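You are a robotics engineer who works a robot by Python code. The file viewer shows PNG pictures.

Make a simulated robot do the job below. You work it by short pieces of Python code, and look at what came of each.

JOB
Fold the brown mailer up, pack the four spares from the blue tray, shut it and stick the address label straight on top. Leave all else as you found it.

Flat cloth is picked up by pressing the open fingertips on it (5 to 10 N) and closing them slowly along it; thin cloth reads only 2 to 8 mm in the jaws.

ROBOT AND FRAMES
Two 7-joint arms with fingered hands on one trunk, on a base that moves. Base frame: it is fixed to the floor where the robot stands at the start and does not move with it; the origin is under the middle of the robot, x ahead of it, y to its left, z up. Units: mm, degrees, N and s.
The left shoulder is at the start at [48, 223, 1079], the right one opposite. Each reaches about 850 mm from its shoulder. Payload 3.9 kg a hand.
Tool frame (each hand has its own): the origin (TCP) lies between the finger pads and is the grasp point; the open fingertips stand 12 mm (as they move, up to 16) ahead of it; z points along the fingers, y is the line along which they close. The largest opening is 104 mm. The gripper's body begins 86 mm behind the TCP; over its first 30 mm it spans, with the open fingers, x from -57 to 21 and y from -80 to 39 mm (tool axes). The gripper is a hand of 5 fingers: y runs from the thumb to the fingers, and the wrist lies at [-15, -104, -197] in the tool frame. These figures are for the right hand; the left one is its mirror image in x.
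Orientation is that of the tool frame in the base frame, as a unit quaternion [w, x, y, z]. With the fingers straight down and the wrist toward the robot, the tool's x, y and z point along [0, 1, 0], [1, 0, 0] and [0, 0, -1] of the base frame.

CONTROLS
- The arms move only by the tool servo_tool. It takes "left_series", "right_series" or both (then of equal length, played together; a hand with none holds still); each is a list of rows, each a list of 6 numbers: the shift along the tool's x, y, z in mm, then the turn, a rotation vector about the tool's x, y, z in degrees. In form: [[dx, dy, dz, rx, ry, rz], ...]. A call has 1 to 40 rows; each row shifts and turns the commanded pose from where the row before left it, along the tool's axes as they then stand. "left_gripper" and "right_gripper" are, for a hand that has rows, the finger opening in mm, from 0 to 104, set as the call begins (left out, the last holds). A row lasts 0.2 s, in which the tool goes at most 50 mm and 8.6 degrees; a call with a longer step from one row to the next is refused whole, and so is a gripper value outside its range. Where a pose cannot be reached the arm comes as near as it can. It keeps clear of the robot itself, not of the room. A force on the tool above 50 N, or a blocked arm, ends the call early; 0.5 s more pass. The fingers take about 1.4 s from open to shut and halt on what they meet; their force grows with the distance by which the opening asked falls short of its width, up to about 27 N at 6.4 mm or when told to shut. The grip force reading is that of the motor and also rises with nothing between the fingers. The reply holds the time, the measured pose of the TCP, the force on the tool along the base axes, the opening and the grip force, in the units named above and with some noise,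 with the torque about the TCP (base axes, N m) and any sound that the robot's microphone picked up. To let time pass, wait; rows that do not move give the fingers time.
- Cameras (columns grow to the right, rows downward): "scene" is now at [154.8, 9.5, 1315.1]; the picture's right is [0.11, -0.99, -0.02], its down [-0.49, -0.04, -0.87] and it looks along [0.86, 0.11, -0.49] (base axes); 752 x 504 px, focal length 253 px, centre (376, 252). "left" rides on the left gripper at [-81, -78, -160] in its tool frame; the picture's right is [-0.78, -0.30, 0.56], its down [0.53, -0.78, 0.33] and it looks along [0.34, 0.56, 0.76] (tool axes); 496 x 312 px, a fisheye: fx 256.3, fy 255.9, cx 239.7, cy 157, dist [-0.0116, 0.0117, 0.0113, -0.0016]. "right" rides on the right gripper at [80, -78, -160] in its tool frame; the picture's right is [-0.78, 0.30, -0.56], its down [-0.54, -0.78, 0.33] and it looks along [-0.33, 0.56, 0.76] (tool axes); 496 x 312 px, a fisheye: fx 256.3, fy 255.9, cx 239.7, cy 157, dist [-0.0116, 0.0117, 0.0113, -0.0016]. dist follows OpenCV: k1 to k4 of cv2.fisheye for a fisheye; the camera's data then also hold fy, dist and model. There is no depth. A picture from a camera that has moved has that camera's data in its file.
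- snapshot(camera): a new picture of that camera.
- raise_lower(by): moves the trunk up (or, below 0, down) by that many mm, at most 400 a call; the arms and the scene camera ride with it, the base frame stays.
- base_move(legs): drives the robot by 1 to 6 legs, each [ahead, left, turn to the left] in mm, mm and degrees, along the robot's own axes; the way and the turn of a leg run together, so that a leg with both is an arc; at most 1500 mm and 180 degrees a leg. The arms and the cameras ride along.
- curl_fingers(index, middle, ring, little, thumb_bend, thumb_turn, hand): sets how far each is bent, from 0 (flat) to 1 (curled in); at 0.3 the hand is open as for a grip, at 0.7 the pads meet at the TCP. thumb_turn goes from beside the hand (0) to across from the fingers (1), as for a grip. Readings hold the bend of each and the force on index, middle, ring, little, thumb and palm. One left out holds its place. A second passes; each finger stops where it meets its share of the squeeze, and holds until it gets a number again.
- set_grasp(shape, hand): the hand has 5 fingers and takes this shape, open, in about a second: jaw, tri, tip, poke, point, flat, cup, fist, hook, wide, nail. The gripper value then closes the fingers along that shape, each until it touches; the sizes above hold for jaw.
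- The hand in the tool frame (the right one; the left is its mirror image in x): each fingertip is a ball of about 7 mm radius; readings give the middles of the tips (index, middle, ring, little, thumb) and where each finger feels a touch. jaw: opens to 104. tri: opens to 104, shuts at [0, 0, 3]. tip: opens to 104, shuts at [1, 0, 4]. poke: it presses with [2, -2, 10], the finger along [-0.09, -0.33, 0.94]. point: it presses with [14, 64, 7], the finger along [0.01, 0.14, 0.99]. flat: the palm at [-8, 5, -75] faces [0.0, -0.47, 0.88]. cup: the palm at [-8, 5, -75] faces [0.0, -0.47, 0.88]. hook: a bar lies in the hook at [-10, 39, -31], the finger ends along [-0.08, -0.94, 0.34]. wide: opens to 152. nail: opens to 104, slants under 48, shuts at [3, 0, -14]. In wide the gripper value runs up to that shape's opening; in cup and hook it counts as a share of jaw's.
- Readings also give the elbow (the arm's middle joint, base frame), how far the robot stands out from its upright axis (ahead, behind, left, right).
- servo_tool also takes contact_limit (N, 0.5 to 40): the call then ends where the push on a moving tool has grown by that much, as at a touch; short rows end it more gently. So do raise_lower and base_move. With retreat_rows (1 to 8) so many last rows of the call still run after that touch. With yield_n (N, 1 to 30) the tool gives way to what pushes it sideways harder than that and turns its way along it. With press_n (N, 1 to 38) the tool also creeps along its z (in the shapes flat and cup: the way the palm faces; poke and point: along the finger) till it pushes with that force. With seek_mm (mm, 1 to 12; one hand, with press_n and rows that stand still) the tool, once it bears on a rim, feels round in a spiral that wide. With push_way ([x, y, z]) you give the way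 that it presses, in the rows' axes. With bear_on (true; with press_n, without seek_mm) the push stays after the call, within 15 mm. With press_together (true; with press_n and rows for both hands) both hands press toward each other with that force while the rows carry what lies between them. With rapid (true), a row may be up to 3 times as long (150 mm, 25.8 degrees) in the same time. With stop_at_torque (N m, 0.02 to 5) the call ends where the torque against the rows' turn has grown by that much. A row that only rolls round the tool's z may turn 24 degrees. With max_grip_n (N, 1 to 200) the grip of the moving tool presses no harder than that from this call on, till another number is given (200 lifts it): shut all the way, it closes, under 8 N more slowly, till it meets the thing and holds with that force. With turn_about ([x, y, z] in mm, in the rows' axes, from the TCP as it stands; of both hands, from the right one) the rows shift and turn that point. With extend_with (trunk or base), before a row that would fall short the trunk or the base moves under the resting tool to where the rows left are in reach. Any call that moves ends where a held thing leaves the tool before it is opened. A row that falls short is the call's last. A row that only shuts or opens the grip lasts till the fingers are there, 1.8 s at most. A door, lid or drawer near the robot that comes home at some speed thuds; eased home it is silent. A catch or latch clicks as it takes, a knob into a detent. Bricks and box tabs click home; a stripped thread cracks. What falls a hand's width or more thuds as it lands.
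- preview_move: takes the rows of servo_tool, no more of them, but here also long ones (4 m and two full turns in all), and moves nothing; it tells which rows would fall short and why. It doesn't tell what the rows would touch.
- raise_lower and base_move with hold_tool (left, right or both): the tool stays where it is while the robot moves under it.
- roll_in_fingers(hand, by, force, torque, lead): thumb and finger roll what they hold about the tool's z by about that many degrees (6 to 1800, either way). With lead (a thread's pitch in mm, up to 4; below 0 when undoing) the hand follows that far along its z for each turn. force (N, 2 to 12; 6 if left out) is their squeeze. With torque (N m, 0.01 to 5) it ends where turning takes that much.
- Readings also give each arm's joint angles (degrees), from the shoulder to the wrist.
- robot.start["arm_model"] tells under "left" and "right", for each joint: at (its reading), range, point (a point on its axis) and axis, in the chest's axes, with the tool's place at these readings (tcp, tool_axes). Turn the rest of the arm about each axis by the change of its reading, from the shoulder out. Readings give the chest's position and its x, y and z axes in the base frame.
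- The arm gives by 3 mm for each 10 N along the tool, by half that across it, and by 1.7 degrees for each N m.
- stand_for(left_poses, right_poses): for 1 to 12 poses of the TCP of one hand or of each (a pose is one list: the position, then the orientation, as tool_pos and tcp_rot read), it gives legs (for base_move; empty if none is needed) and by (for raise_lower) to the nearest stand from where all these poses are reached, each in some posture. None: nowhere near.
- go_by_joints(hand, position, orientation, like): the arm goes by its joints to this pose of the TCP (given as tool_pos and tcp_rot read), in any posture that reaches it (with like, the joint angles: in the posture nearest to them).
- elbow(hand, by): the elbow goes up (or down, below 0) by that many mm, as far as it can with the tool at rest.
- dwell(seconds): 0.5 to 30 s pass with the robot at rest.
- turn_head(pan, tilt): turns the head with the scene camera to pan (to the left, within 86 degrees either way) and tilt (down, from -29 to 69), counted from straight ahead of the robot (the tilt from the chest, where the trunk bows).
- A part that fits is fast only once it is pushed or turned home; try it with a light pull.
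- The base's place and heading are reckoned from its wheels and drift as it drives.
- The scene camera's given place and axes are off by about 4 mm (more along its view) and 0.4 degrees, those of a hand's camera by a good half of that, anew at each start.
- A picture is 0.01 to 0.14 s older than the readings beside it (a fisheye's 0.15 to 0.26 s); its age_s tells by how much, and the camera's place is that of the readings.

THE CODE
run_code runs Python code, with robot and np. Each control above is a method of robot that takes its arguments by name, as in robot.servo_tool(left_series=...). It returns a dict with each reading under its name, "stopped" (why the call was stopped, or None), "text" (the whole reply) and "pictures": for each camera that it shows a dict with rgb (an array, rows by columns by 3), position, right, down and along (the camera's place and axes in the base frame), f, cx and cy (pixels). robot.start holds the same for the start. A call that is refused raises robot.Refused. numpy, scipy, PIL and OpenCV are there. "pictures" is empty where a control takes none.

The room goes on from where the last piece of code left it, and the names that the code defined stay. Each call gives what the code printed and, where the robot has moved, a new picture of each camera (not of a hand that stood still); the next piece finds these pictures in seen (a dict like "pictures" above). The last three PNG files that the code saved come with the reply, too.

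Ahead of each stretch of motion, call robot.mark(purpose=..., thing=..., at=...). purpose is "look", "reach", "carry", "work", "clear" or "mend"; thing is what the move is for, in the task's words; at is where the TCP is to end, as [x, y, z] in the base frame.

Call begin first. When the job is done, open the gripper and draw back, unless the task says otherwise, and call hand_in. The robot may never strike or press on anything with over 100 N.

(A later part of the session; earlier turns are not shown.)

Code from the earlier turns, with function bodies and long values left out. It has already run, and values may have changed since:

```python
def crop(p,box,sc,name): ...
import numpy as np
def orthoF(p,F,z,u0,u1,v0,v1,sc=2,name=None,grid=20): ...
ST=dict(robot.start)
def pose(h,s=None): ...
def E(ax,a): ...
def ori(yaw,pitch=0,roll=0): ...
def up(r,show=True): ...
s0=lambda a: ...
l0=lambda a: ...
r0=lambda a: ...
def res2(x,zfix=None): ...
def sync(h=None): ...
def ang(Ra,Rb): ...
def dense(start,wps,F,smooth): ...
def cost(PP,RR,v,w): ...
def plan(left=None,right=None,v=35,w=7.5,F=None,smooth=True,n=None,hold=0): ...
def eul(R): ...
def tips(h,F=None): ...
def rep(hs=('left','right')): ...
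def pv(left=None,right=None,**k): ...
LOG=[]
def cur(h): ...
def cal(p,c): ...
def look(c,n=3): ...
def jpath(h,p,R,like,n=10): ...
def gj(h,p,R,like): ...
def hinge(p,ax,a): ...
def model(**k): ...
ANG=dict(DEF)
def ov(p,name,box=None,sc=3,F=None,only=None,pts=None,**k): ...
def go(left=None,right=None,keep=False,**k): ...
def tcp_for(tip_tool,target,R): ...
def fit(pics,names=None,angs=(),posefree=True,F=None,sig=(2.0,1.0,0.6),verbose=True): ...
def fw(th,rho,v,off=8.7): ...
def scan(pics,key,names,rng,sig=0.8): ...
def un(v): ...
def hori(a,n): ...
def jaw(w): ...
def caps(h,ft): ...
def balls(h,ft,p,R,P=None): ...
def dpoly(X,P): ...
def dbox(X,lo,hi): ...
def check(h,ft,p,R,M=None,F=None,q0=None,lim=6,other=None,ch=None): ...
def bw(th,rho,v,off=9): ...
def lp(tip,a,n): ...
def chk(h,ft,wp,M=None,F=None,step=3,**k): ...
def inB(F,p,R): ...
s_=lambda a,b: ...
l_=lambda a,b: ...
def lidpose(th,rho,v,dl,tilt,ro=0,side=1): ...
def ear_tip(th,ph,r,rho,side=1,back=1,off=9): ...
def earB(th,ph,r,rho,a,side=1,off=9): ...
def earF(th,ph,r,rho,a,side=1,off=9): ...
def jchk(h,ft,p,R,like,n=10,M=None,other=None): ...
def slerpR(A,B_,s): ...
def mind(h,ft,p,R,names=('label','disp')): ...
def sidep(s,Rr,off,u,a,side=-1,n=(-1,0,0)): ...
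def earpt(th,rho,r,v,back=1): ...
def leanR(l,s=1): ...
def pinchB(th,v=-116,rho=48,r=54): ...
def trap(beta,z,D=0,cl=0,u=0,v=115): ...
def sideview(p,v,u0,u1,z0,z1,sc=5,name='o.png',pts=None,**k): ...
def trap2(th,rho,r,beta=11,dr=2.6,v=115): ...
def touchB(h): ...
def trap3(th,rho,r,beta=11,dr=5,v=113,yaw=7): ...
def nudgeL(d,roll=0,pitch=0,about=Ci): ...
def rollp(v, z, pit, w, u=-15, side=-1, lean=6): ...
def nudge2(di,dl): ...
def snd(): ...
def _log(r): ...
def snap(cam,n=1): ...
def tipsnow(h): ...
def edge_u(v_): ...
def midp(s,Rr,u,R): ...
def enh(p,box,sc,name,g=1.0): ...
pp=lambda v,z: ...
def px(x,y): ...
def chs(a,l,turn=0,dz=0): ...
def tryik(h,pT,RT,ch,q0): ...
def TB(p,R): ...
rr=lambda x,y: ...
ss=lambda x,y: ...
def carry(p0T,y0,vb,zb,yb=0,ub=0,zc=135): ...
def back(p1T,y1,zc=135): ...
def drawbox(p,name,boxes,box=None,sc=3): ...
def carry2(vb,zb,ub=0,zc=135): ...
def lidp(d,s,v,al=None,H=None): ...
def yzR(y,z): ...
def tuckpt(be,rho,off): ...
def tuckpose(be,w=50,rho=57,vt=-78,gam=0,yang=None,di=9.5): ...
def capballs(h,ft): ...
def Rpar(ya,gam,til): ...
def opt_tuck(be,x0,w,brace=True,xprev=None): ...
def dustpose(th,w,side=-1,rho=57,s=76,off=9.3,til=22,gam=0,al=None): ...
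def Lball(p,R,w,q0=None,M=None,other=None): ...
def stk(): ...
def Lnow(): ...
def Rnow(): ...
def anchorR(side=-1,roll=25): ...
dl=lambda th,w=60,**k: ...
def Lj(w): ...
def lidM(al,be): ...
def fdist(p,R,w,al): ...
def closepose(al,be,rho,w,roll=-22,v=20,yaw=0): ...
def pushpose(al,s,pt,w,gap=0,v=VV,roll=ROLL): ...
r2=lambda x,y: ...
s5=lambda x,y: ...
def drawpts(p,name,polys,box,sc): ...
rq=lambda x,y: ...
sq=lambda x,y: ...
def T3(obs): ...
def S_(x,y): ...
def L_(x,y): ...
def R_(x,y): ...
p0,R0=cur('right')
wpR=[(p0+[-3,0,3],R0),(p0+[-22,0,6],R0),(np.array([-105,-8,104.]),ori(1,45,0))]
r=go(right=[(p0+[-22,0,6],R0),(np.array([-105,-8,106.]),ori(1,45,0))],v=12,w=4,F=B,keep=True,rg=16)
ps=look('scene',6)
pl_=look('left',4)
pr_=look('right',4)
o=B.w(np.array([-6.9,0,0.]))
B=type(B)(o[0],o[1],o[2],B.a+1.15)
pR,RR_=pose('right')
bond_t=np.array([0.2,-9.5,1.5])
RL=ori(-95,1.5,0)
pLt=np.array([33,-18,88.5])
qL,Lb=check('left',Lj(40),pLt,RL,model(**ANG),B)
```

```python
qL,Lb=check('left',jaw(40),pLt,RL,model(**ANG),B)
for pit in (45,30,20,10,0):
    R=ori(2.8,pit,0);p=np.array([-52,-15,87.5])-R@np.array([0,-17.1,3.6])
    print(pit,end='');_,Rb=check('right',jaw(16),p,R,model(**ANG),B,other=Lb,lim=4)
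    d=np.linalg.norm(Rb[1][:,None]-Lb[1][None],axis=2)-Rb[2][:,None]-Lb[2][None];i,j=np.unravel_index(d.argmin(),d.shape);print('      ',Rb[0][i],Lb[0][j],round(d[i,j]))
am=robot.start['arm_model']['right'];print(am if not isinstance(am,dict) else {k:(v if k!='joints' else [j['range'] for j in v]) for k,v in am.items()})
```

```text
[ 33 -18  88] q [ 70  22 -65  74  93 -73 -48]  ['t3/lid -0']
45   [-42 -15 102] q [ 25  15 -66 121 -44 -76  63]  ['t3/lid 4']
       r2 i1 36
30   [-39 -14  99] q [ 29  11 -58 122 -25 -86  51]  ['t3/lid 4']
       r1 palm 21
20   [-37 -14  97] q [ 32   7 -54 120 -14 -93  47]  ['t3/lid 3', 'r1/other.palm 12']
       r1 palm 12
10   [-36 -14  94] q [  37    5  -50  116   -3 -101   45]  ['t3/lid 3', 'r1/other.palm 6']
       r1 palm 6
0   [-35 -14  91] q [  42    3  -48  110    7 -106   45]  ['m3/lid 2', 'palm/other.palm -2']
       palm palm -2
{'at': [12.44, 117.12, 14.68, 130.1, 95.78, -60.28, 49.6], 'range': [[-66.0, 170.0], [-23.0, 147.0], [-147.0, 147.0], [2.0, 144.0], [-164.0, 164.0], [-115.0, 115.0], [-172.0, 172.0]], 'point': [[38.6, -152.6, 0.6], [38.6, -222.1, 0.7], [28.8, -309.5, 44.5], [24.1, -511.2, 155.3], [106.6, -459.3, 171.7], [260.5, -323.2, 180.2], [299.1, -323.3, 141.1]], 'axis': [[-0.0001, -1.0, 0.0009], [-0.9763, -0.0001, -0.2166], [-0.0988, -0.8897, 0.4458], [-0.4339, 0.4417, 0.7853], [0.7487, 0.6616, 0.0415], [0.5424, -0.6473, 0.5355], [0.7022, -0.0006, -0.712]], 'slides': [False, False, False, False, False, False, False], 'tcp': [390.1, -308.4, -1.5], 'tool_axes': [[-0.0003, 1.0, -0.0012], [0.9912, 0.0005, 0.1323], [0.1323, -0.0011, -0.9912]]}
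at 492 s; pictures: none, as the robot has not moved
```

```python
sync('left');sync('right')
pl0,Rl0=cur('left');p0,R0=cur('right')
RL=ori(-95,1.5,-5)
R1=E('z',3)@R0
p1=np.array([-45.2,-15.2,97.5])-R1@bond_t
robot.mark(purpose="mend",thing="address label",at=B.w(p1).tolist())
r=go(left=[(pl0+[0,0,14],Rl0),(np.array([34,-18,107.]),RL)],right=[(p1,R1)],v=7,w=4,F=B,keep=True,lg=40,hold=2)
print(r['stopped'],snd())
ps=look('scene',6); pl_=look('left',4);pr_=look('right',4)
orthoF(ps,B,78,-100,100,-150,150,3.6,'s.png',grid=20)
orthoF(pl_,B,78,-90,90,-125,65,5.5,'o.png',grid=10);
```

```text
t 494.9 stopped: None
  ! left_mean force: [0.1, 0.13, -0.27]
  ! right_mean force: [-1.78, -0.52, 1.53]
  ! right_touch: [[6.7, 10.4, 1.1], -, -, -, [-5.9, -20.2, 11.6]]
left tcp [ 35.2 -17.2 103.8] ypr [-94.8   1.3  -5.5] err [ 1.2  0.8 -3.2] 0.6 F [0.  0.1 0.2] w 39.1 ff [0.0, 0.0, 0.0, 0.0, 0.0, 0.0]
   idx [ 26.5 -43.7 100.9] mid [ 43.5 -45.3  99.9] thumb [ 37.5  10.8 100.3] q [ 71  19 -62  69  96 -79 -48]
right tcp [-38.7 -15.4 103.7] ypr [ 2.3 45.3  0.3] err [ 0.9 -0.3 -1.6] 0.5 F [-2.1 -0.  -0.5] w 16.6 ff [0.6, 0.2, 0.0, 0.1, 2.2, 0.0]
   idx [-25.2  -8.7 112.9] mid [-24.7 -26.4 111.2] thumb [-49.6 -17.1  87.4] q [ 29  17 -70 121 -43 -79  67]
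None []
at 495 s; pictures: scene, right, left, s.png, o.png
```

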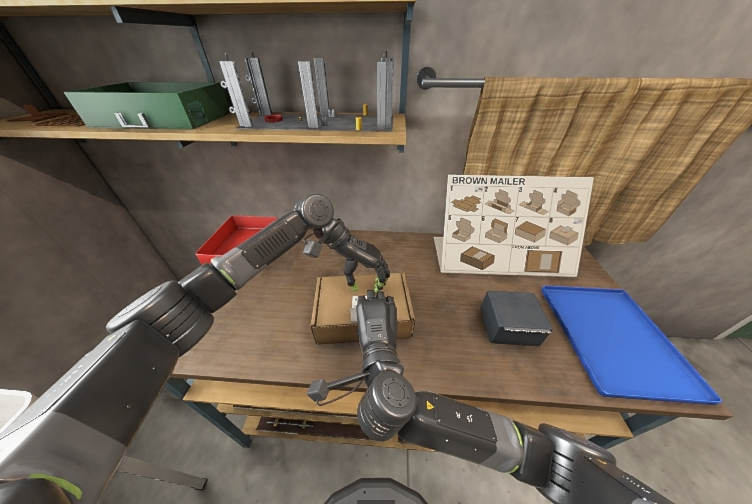

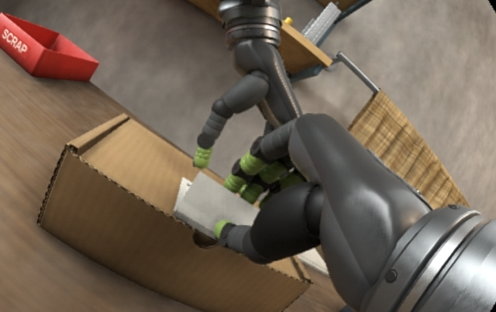

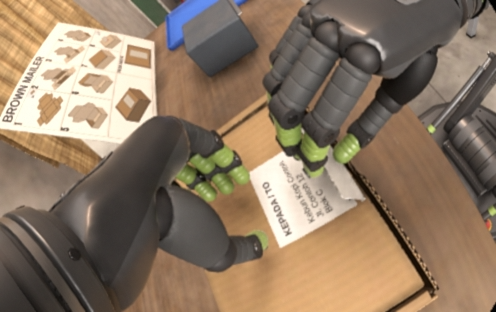

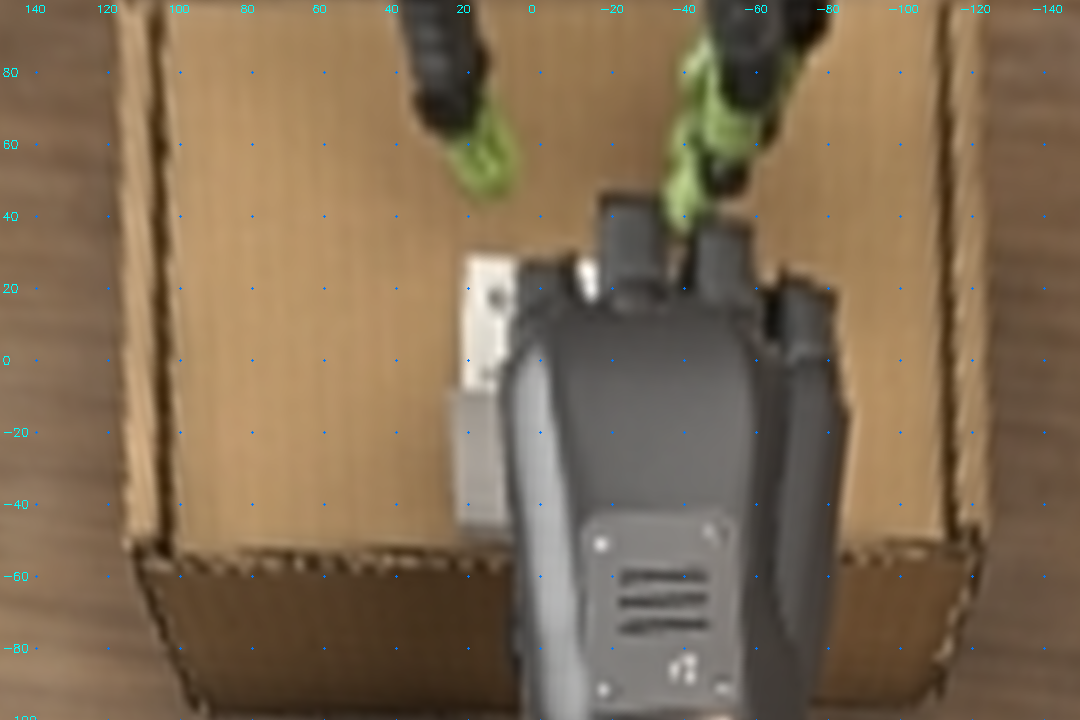

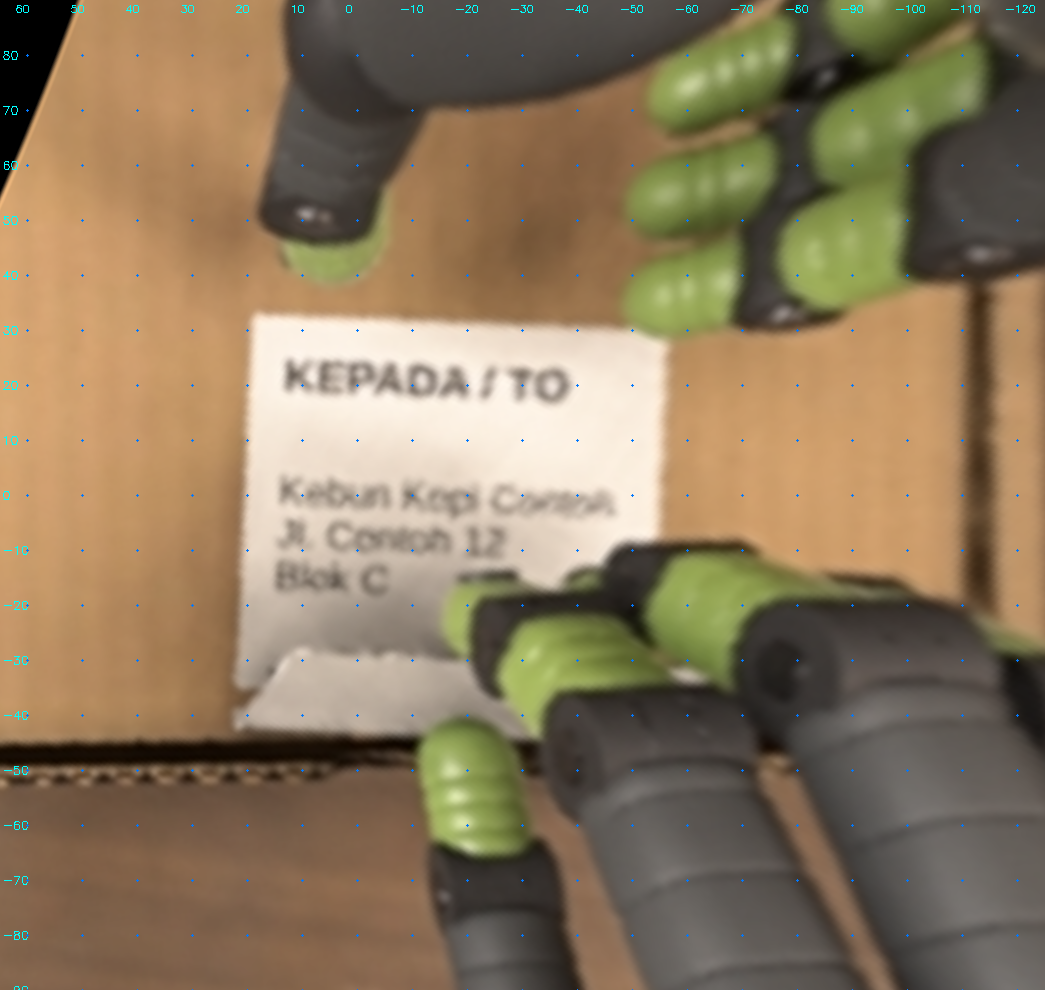

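```python
crop(pr_,(160,150,280,260),8.5,'r.png')
crop(pl_,(235,115,385,255),7,'l.png')
print(tips('right'),touchB('right'),ST['right_fingertips'],ST['right_bend'],ST['right_wrist_force'],ST['right_torque'])
orthoF(ps,B,78,-100,130,-150,150,3.4,'s.png',grid=20);
```

```text
[[-25.2  -8.7 112.9]
 [-24.7 -26.4 111.2]
 [-27.6 -43.6 114.4]
 [-33.3 -58.3 125. ]
 [-49.6 -17.1  87.4]] [[-30.8, -8.5, 110.3], None, None, None, [-44.4, -21.5, 81.2]] [[6.2, 16.2, 3.3], [-11.5, 14.9, 4.3], [-28.5, 14.7, -0.6], [-42.9, 17.8, -12.6], [-1.3, -19.3, 3.7]] [0.63, 0.64, 0.64, 0.64, 0.64, 1.0] [-2.0, -0.5, -0.5] [-0.01, 0.06, -0.01]
at 495 s; pictures: r.png, l.png, s.png
```

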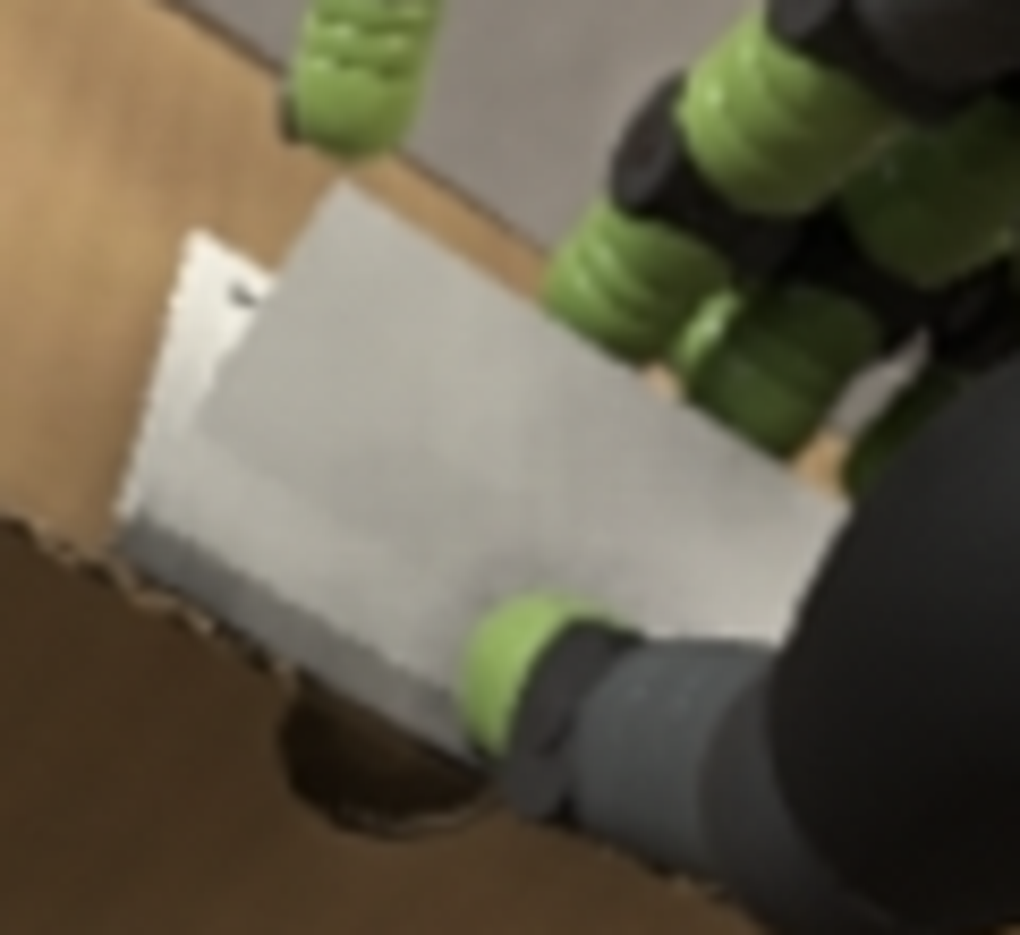

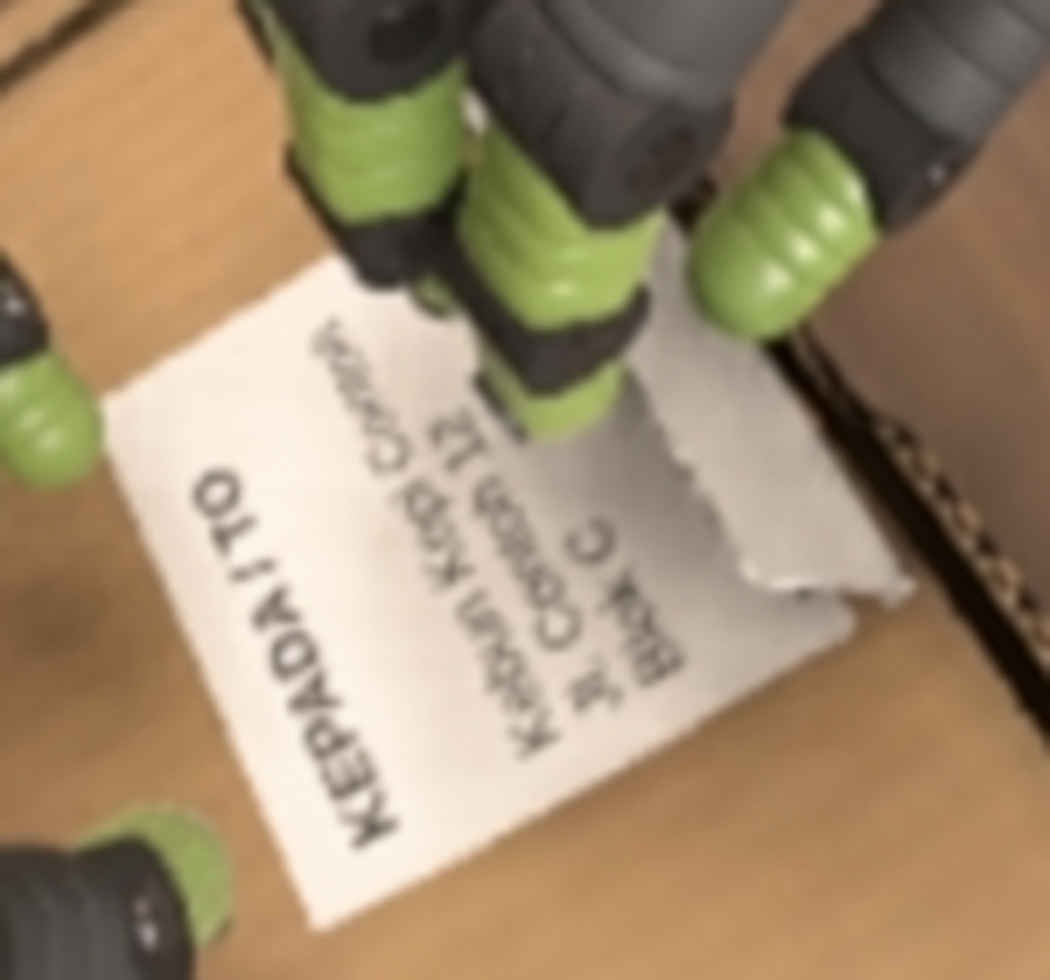

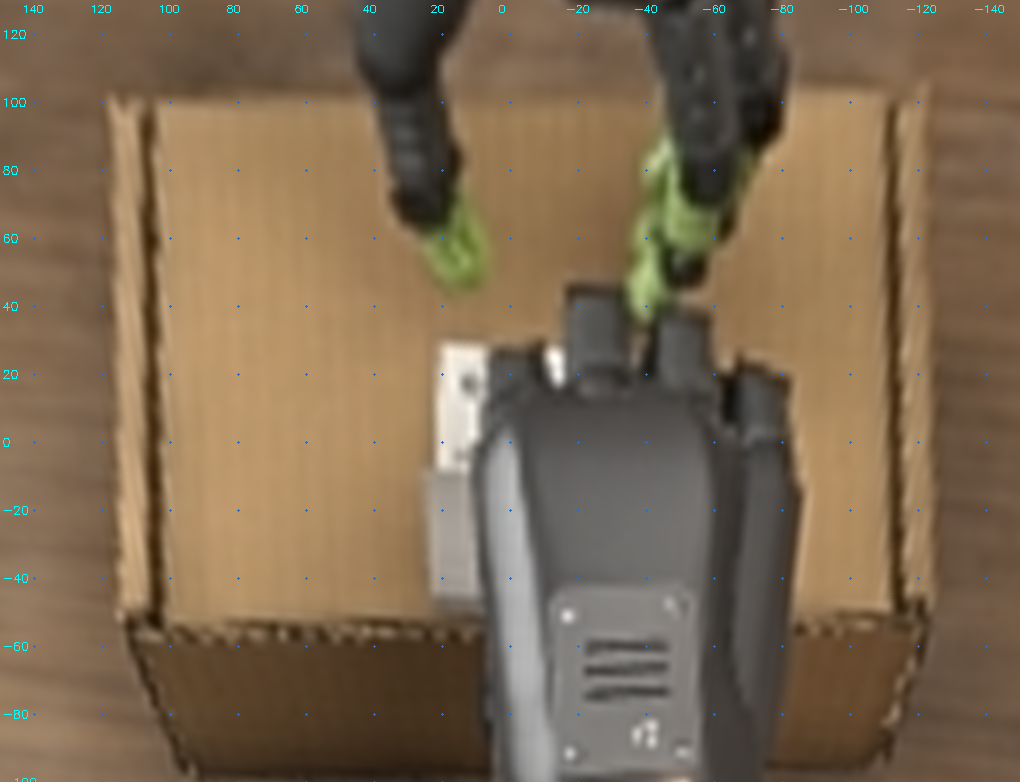

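```python
o=B.w(np.array([27,-4.2,0.]));B=type(B)(o[0],o[1],o[2],B.a+0.7)
print(cur('left')[0],cur('right')[0])
RL=ori(-95,1.5,-5)
robot.mark(purpose="mend",thing="brown mailer",at=B.w(np.array([42,-18,88.])).tolist())
r=go(left=[(np.array([30,-16,104.]),RL),(np.array([42,-18,96.]),RL)],v=14,F=B,keep=True,quiet=True)
r=go(left=[(np.array([42,-18,93.]),RL)],v=6,F=B,hold=5,press_n=14,bear_on=True,keep=True,push_way=(RL.T@[0,0,-1.]).tolist())
print(r['stopped'],snd(),touchB('left'))
ps=look('scene',6); pl_=look('left',4)
orthoF(ps,B,78,-100,100,-150,150,3.6,'s.png',grid=20)
orthoF(pl_,B,78,-100,90,-125,65,5.2,'o.png',grid=10);
```

```text
[  6.8 -13.9 107. ] [-66.7 -10.2 105.3]
t 497.6 stopped: None
  ! left_mean force: [-0.83, 1.17, 15.01]
  ! left_touch: [-, [15.0, 25.5, 11.0], -, -, [6.4, -30.5, 10.7]]
  ! right_mean force: [0.01, -0.22, -0.11]
  ! right_touch: [-, -, -, -, [-1.2, -13.0, 9.7]]
left tcp [ 42.7 -17.5  91.3] ypr [-95.    1.1  -5.2] err [ 0.7  0.5 -1.7] 0.5 F [ 0.4  1.4 14.7] w 40.0 ff [0.0, 3.8, 0.0, 0.0, 9.9, 0.1]
   idx [ 33.8 -44.   88.3] mid [ 50.7 -45.8  88. ] thumb [45.1 10.5 87.9] q [ 73  13 -61  54  95 -80 -56]
None [] [None, [54.4, -44.3, 79.5], None, None, [50.7, 12.2, 79.5]]
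at 498 s; pictures: scene, left, s.png, o.png
```

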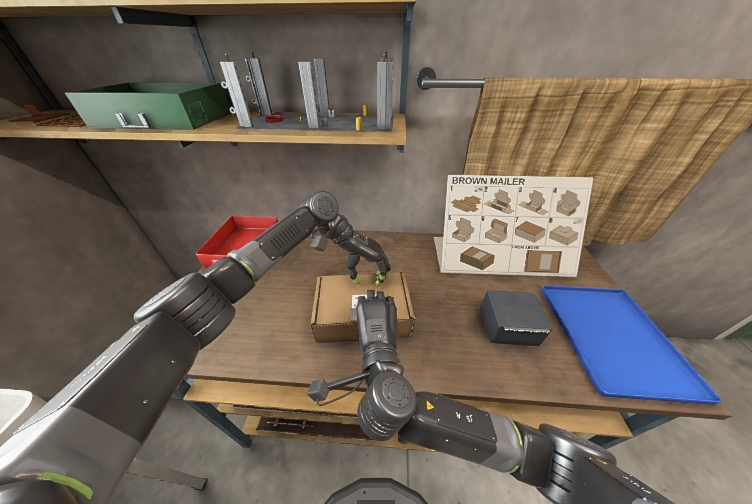

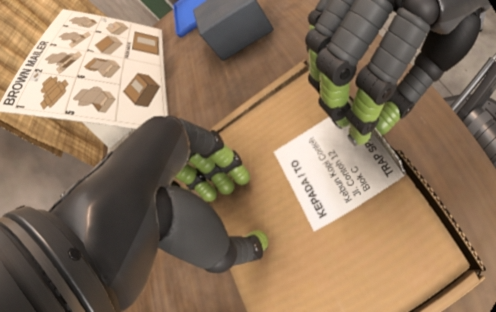

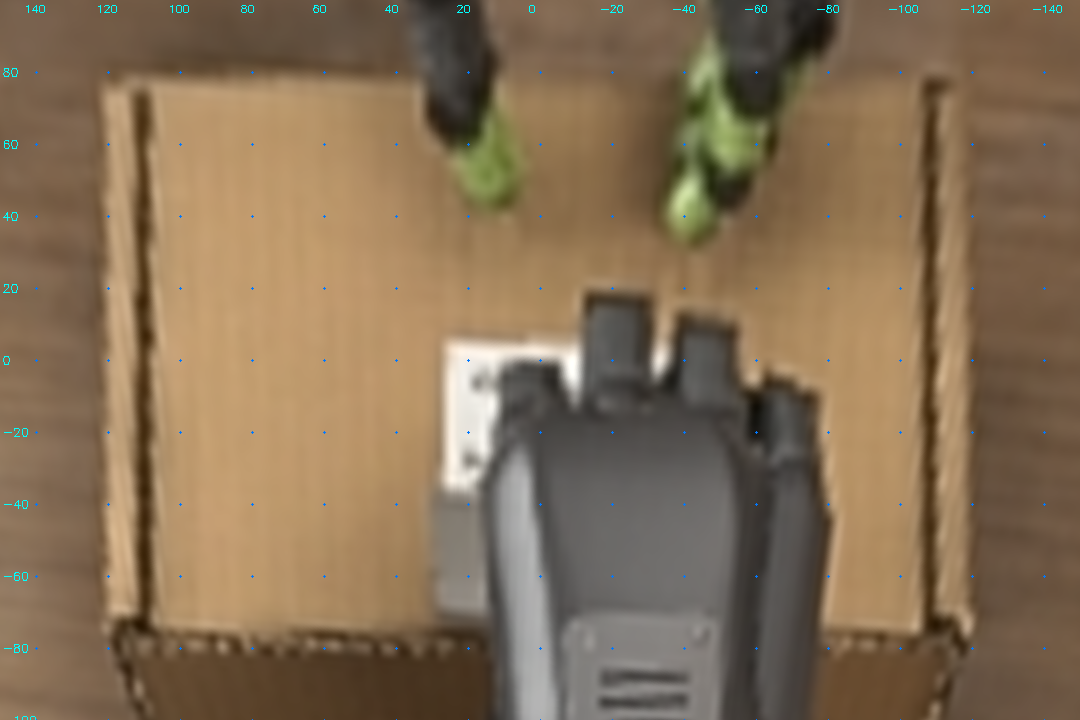

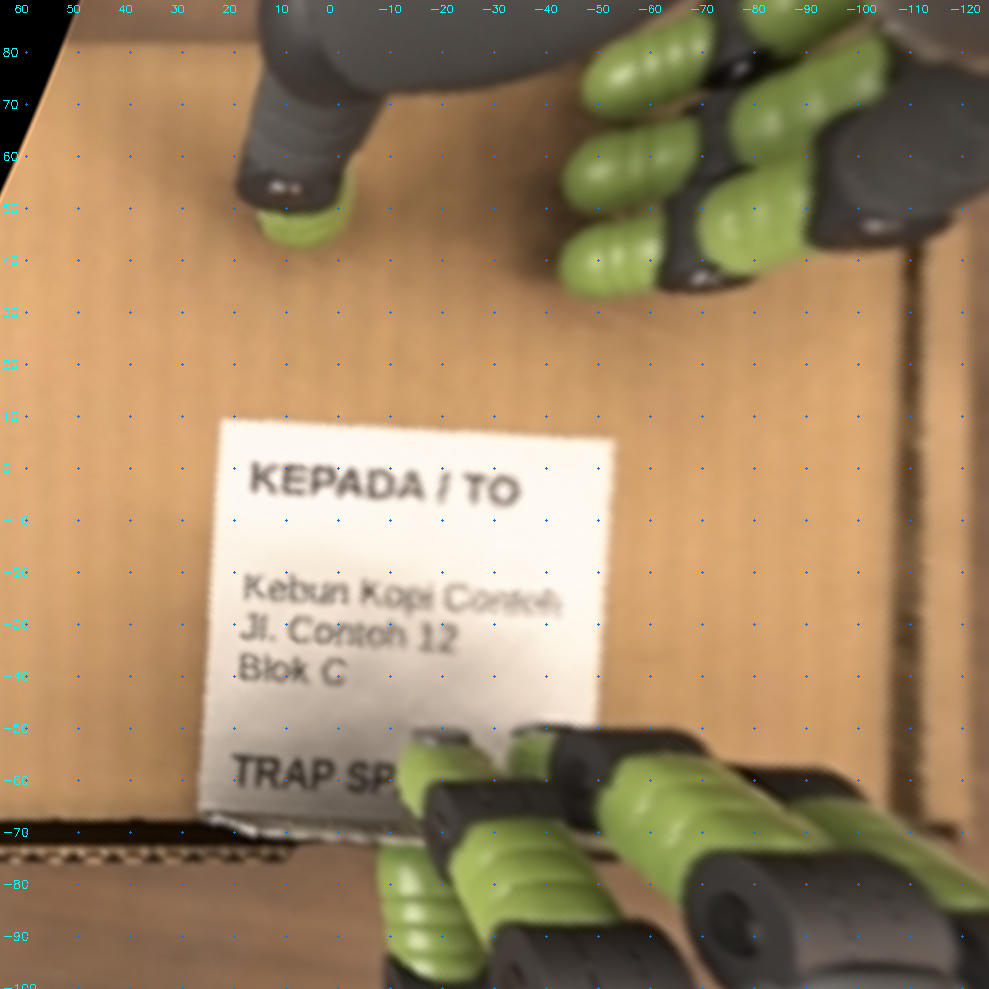

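```python
o=B.w(np.array([3,0,0.]));B=type(B)(o[0],o[1],o[2],B.a)
RPn=ori(-2.5,46,0);pn=np.array([-92.5,-9,98.5])
robot.mark(purpose="mend",thing="address label",at=B.w(pn).tolist())
r=go(right=[(np.array([-82,-9.5,103.]),slerpR(cur('right')[1],RPn,0.5)),(pn,RPn)],v=5,w=3,F=B,keep=True,hold=1,contact_limit=7)
print(r['stopped'],snd(),touchB('right'))
ps=look('scene',4); pl_=look('left',4);pr_=look('right',4)
crop(pr_,(160,150,280,260),8.5,'r.png')
crop(pl_,(290,70,450,215),6.5,'l.png')
```

```text
t 499.3 stopped: None
  ! left_touch: [-, [15.1, 25.5, 10.6], -, -, [4.8, -29.9, 10.4]]
  ! right_touch: [-, -, -, -, [0.5, -12.4, -3.9]]
right tcp [-92.7  -9.1  98.4] ypr [-2.8 46.   0.1] err [-0.2 -0.1 -0.1] 0.3 F [ 1.  -0.5 -0.1] w 14.7 ff [0.1, 0.0, 0.1, 0.1, 0.9, 0.1]
   idx [-79.4  -4.  106.6] mid [-79.9 -21.3 106.1] thumb [-101.5   -7.6   85.4] q [ 26  14 -72 120 -51 -85  67]
None [] [None, None, None, None, [-104.1, -8.0, 92.2]]
at 499 s; pictures: scene, right, r.png, l.png
```

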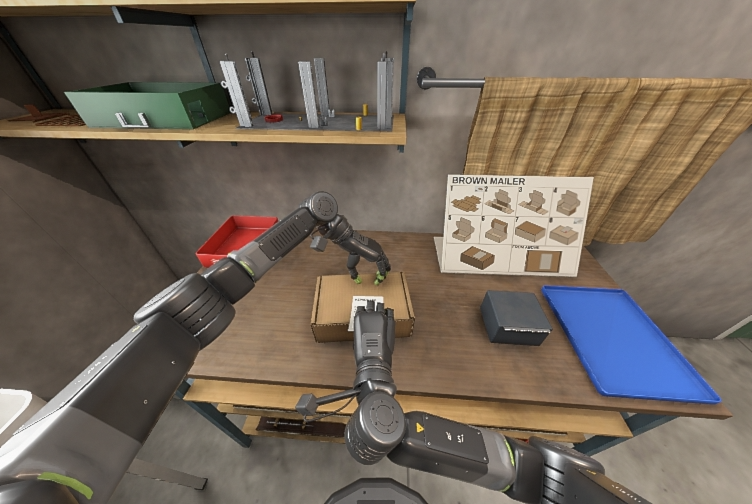

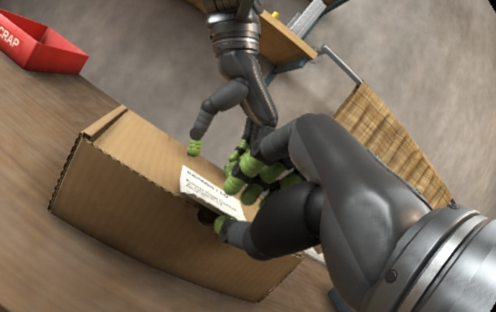

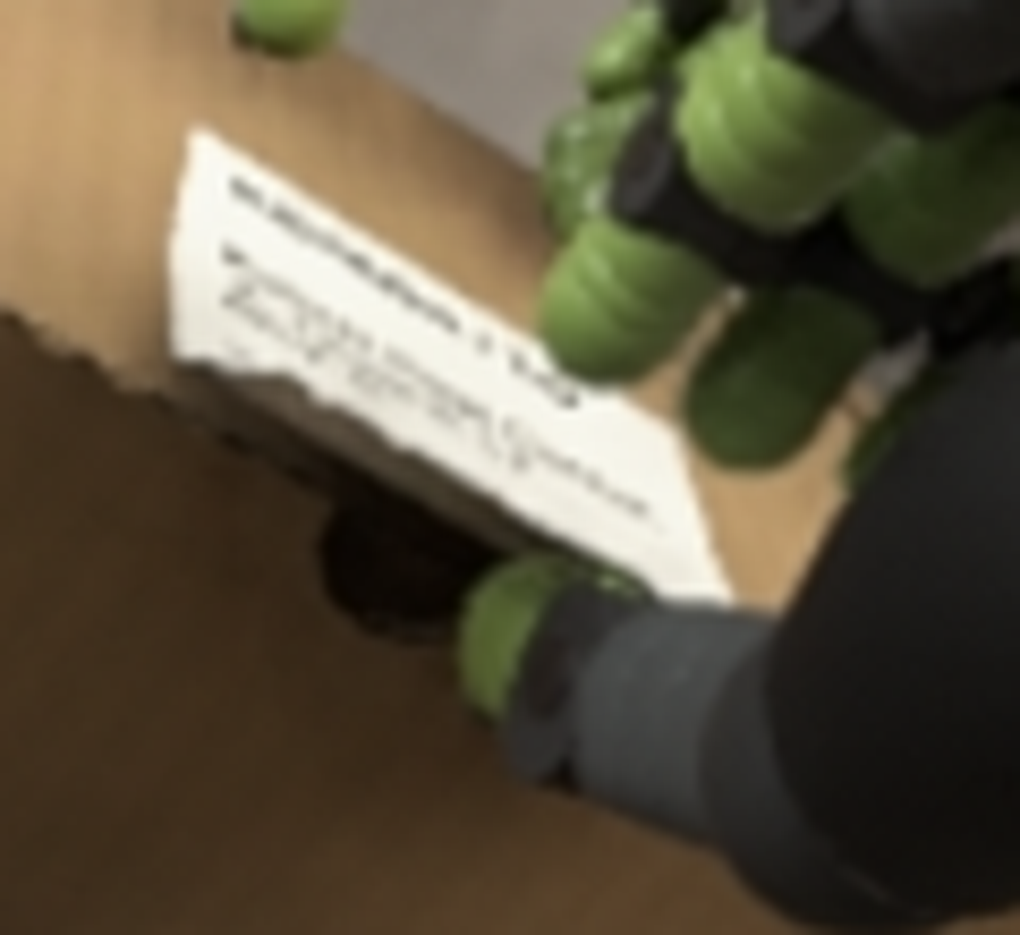

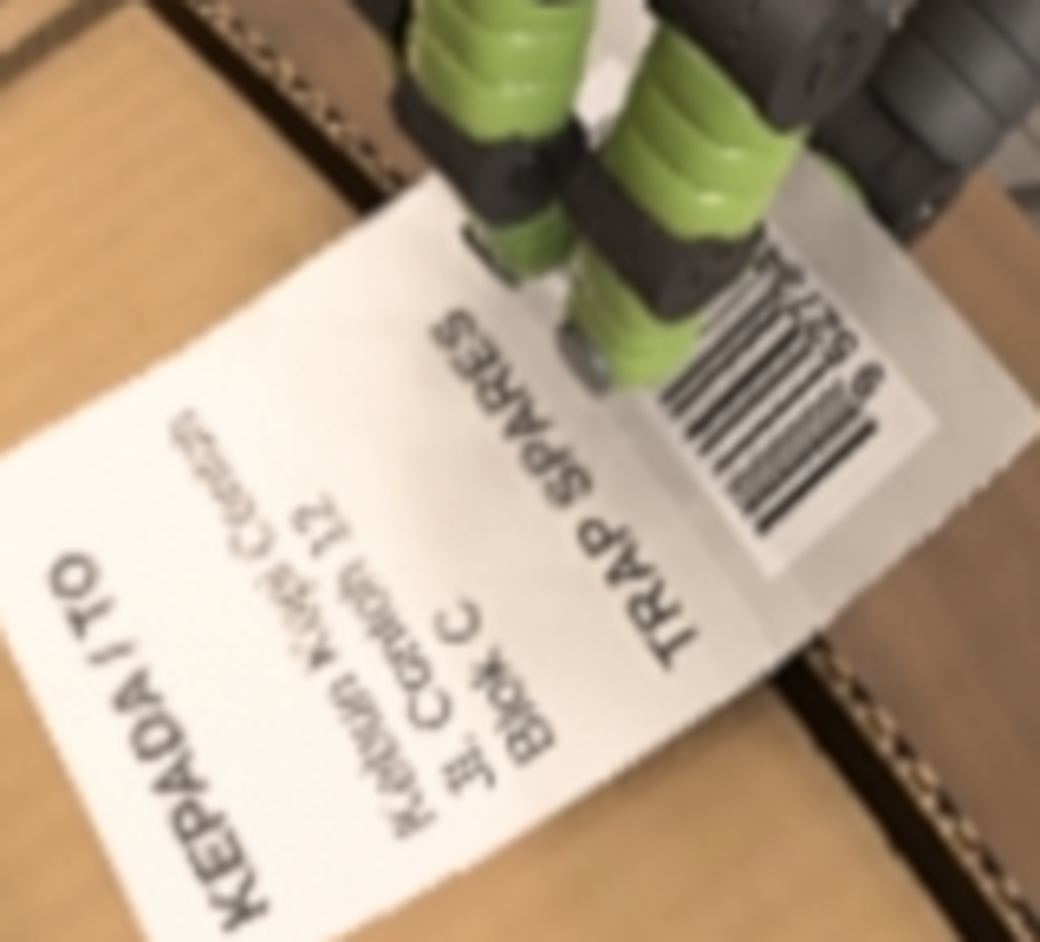

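```python
r=robot.curl_fingers(index=0.70,middle=0.70,thumb_bend=0.70,hand='right');up(r,False)
print(r['stopped']);print('\n'.join(l for l in r['text'].split('\n') if l.startswith('right_') or 'pressing' in l))
print(tips('right'),touchB('right'))
ps=look('scene',4); pl_=look('left',4);pr_=look('right',4)
crop(pr_,(160,150,280,260),8.5,'r.png')
crop(pl_,(270,70,450,235),6,'l.png')
```

```text
None
left_still pressing with: 14
right_tool_pos: [625.4, 21.9, 920.2]
right_tcp_rot: [0.245, 0.58, 0.715, 0.304]
right_wrist_force: [-0.2, 0.6, 0.3]
right_mean force: [-0.16, 0.68, -0.12]
right_torque: [0.0, 0.04, 0.01]
right_gripper_width: 4.6
right_finger_force: 0.3
right_shape: fingers
right_bend: [0.7, 0.7, 0.64, 0.64, 0.69, 1.0]
right_finger forces: [0.0, 0.0, 0.0, 0.0, 0.5, 0.0]
right_fingertips: [[6.2, 7.0, 4.0], [-11.1, 7.5, 3.4], [-28.5, 14.7, -0.6], [-42.9, 17.8, -12.6], [-0.4, -11.4, 4.3]]
right_touch: [-, -, -, -, [0.4, -4.8, 2.3]]
right_joint angles: [26.5, 14.0, -72.5, 120.5, -50.6, -84.9, 67.2]
right_elbow: [424.4, -322.9, 882.9]
[[-84.9  -2.8 100.3]
 [-85.8 -20.1 101. ]
 [-84.5 -37.6 108.9]
 [-91.7 -51.7 119.5]
 [-97.8  -8.8  86.8]] [None, None, None, None, [-94.6, -8.2, 93.0]]
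at 501 s; pictures: scene, right, left, r.png, l.png
```

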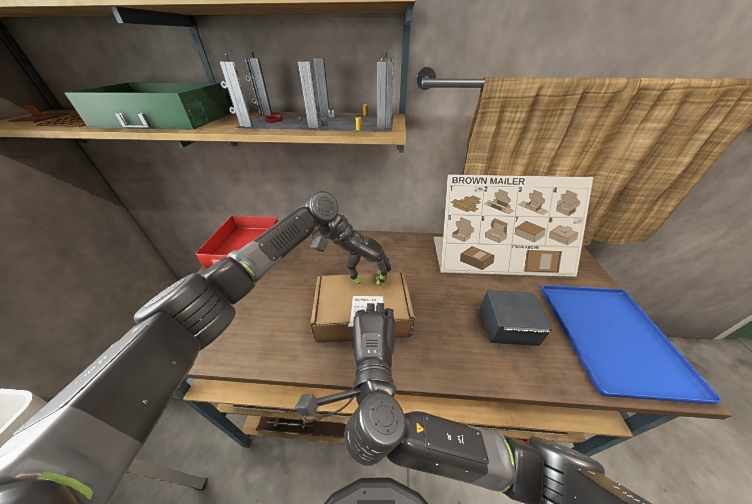

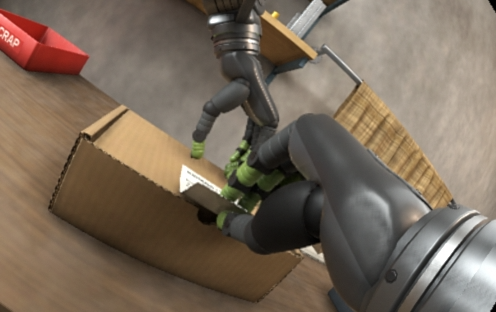

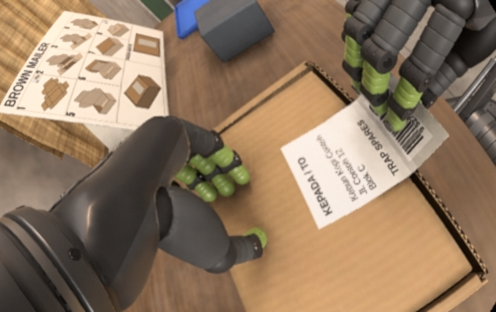

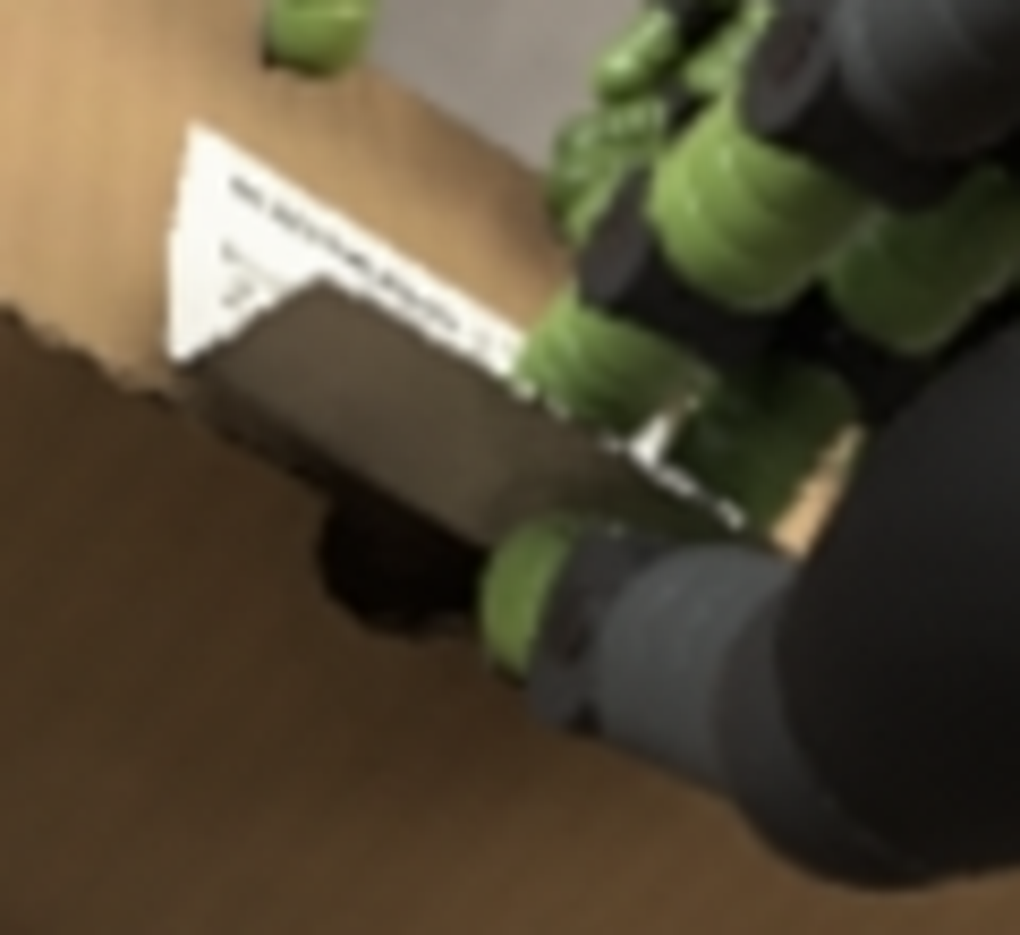

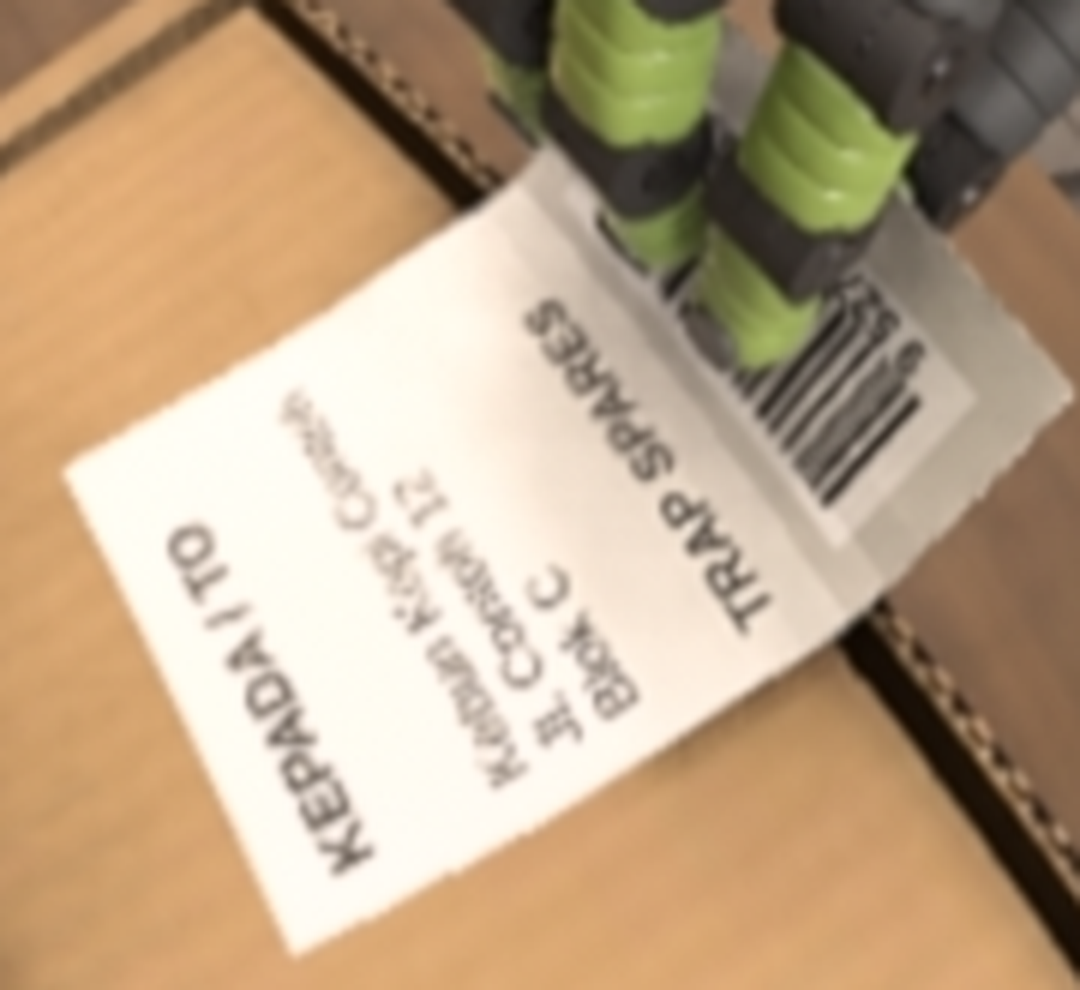

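```python
r=robot.curl_fingers(index=0.73,middle=0.725,thumb_bend=0.73,hand='right');up(r,False)
print(r['stopped']);print('\n'.join(l for l in r['text'].split('\n') if l.startswith('right_') or 'pressing' in l))
print(tips('right'),touchB('right'))
ps=look('scene',4); pl_=look('left',4);pr_=look('right',4)
crop(pr_,(160,150,280,260),8.5,'r.png')
crop(pl_,(270,70,450,235),6,'l.png')
```

```text
None
left_still pressing with: 14
right_tool_pos: [625.8, 21.7, 920.2]
right_tcp_rot: [0.245, 0.578, 0.716, 0.305]
right_wrist_force: [-0.3, -0.8, 0.1]
right_mean force: [-0.13, 0.02, 0.32]
right_torque: [0.0, -0.02, 0.01]
right_gripper_width: 0.2
right_finger_force: 11.6
right_shape: fingers
right_bend: [0.7, 0.7, 0.64, 0.64, 0.73, 1.0]
right_finger forces: [4.8, 7.7, 0.1, 0.1, 11.9, 0.1]
right_fingertips: [[5.0, 8.1, 4.0], [-10.9, 6.7, 2.0], [-28.5, 14.7, -0.6], [-42.9, 17.8, -12.6], [0.2, -1.1, 1.5]]
right_touch: [[4.4, 3.0, 3.4], [-11.2, 3.8, 2.8], -, -, [0.0, 3.3, 1.5]]
right_joint angles: [26.5, 14.1, -72.5, 120.6, -50.6, -84.9, 67.1]
right_elbow: [426.8, -325.2, 883.3]
[[-83.9  -4.3 101.1]
 [-87.  -20.1 101.4]
 [-84.1 -37.9 109. ]
 [-91.2 -52.  119.5]
 [-92.3  -8.8  96.2]] [[-87.9, -4.7, 97.8], [-88.4, -20.3, 98.8], None, None, [-89.2, -9.1, 99.3]]
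at 502 s; pictures: scene, right, r.png, l.png
```

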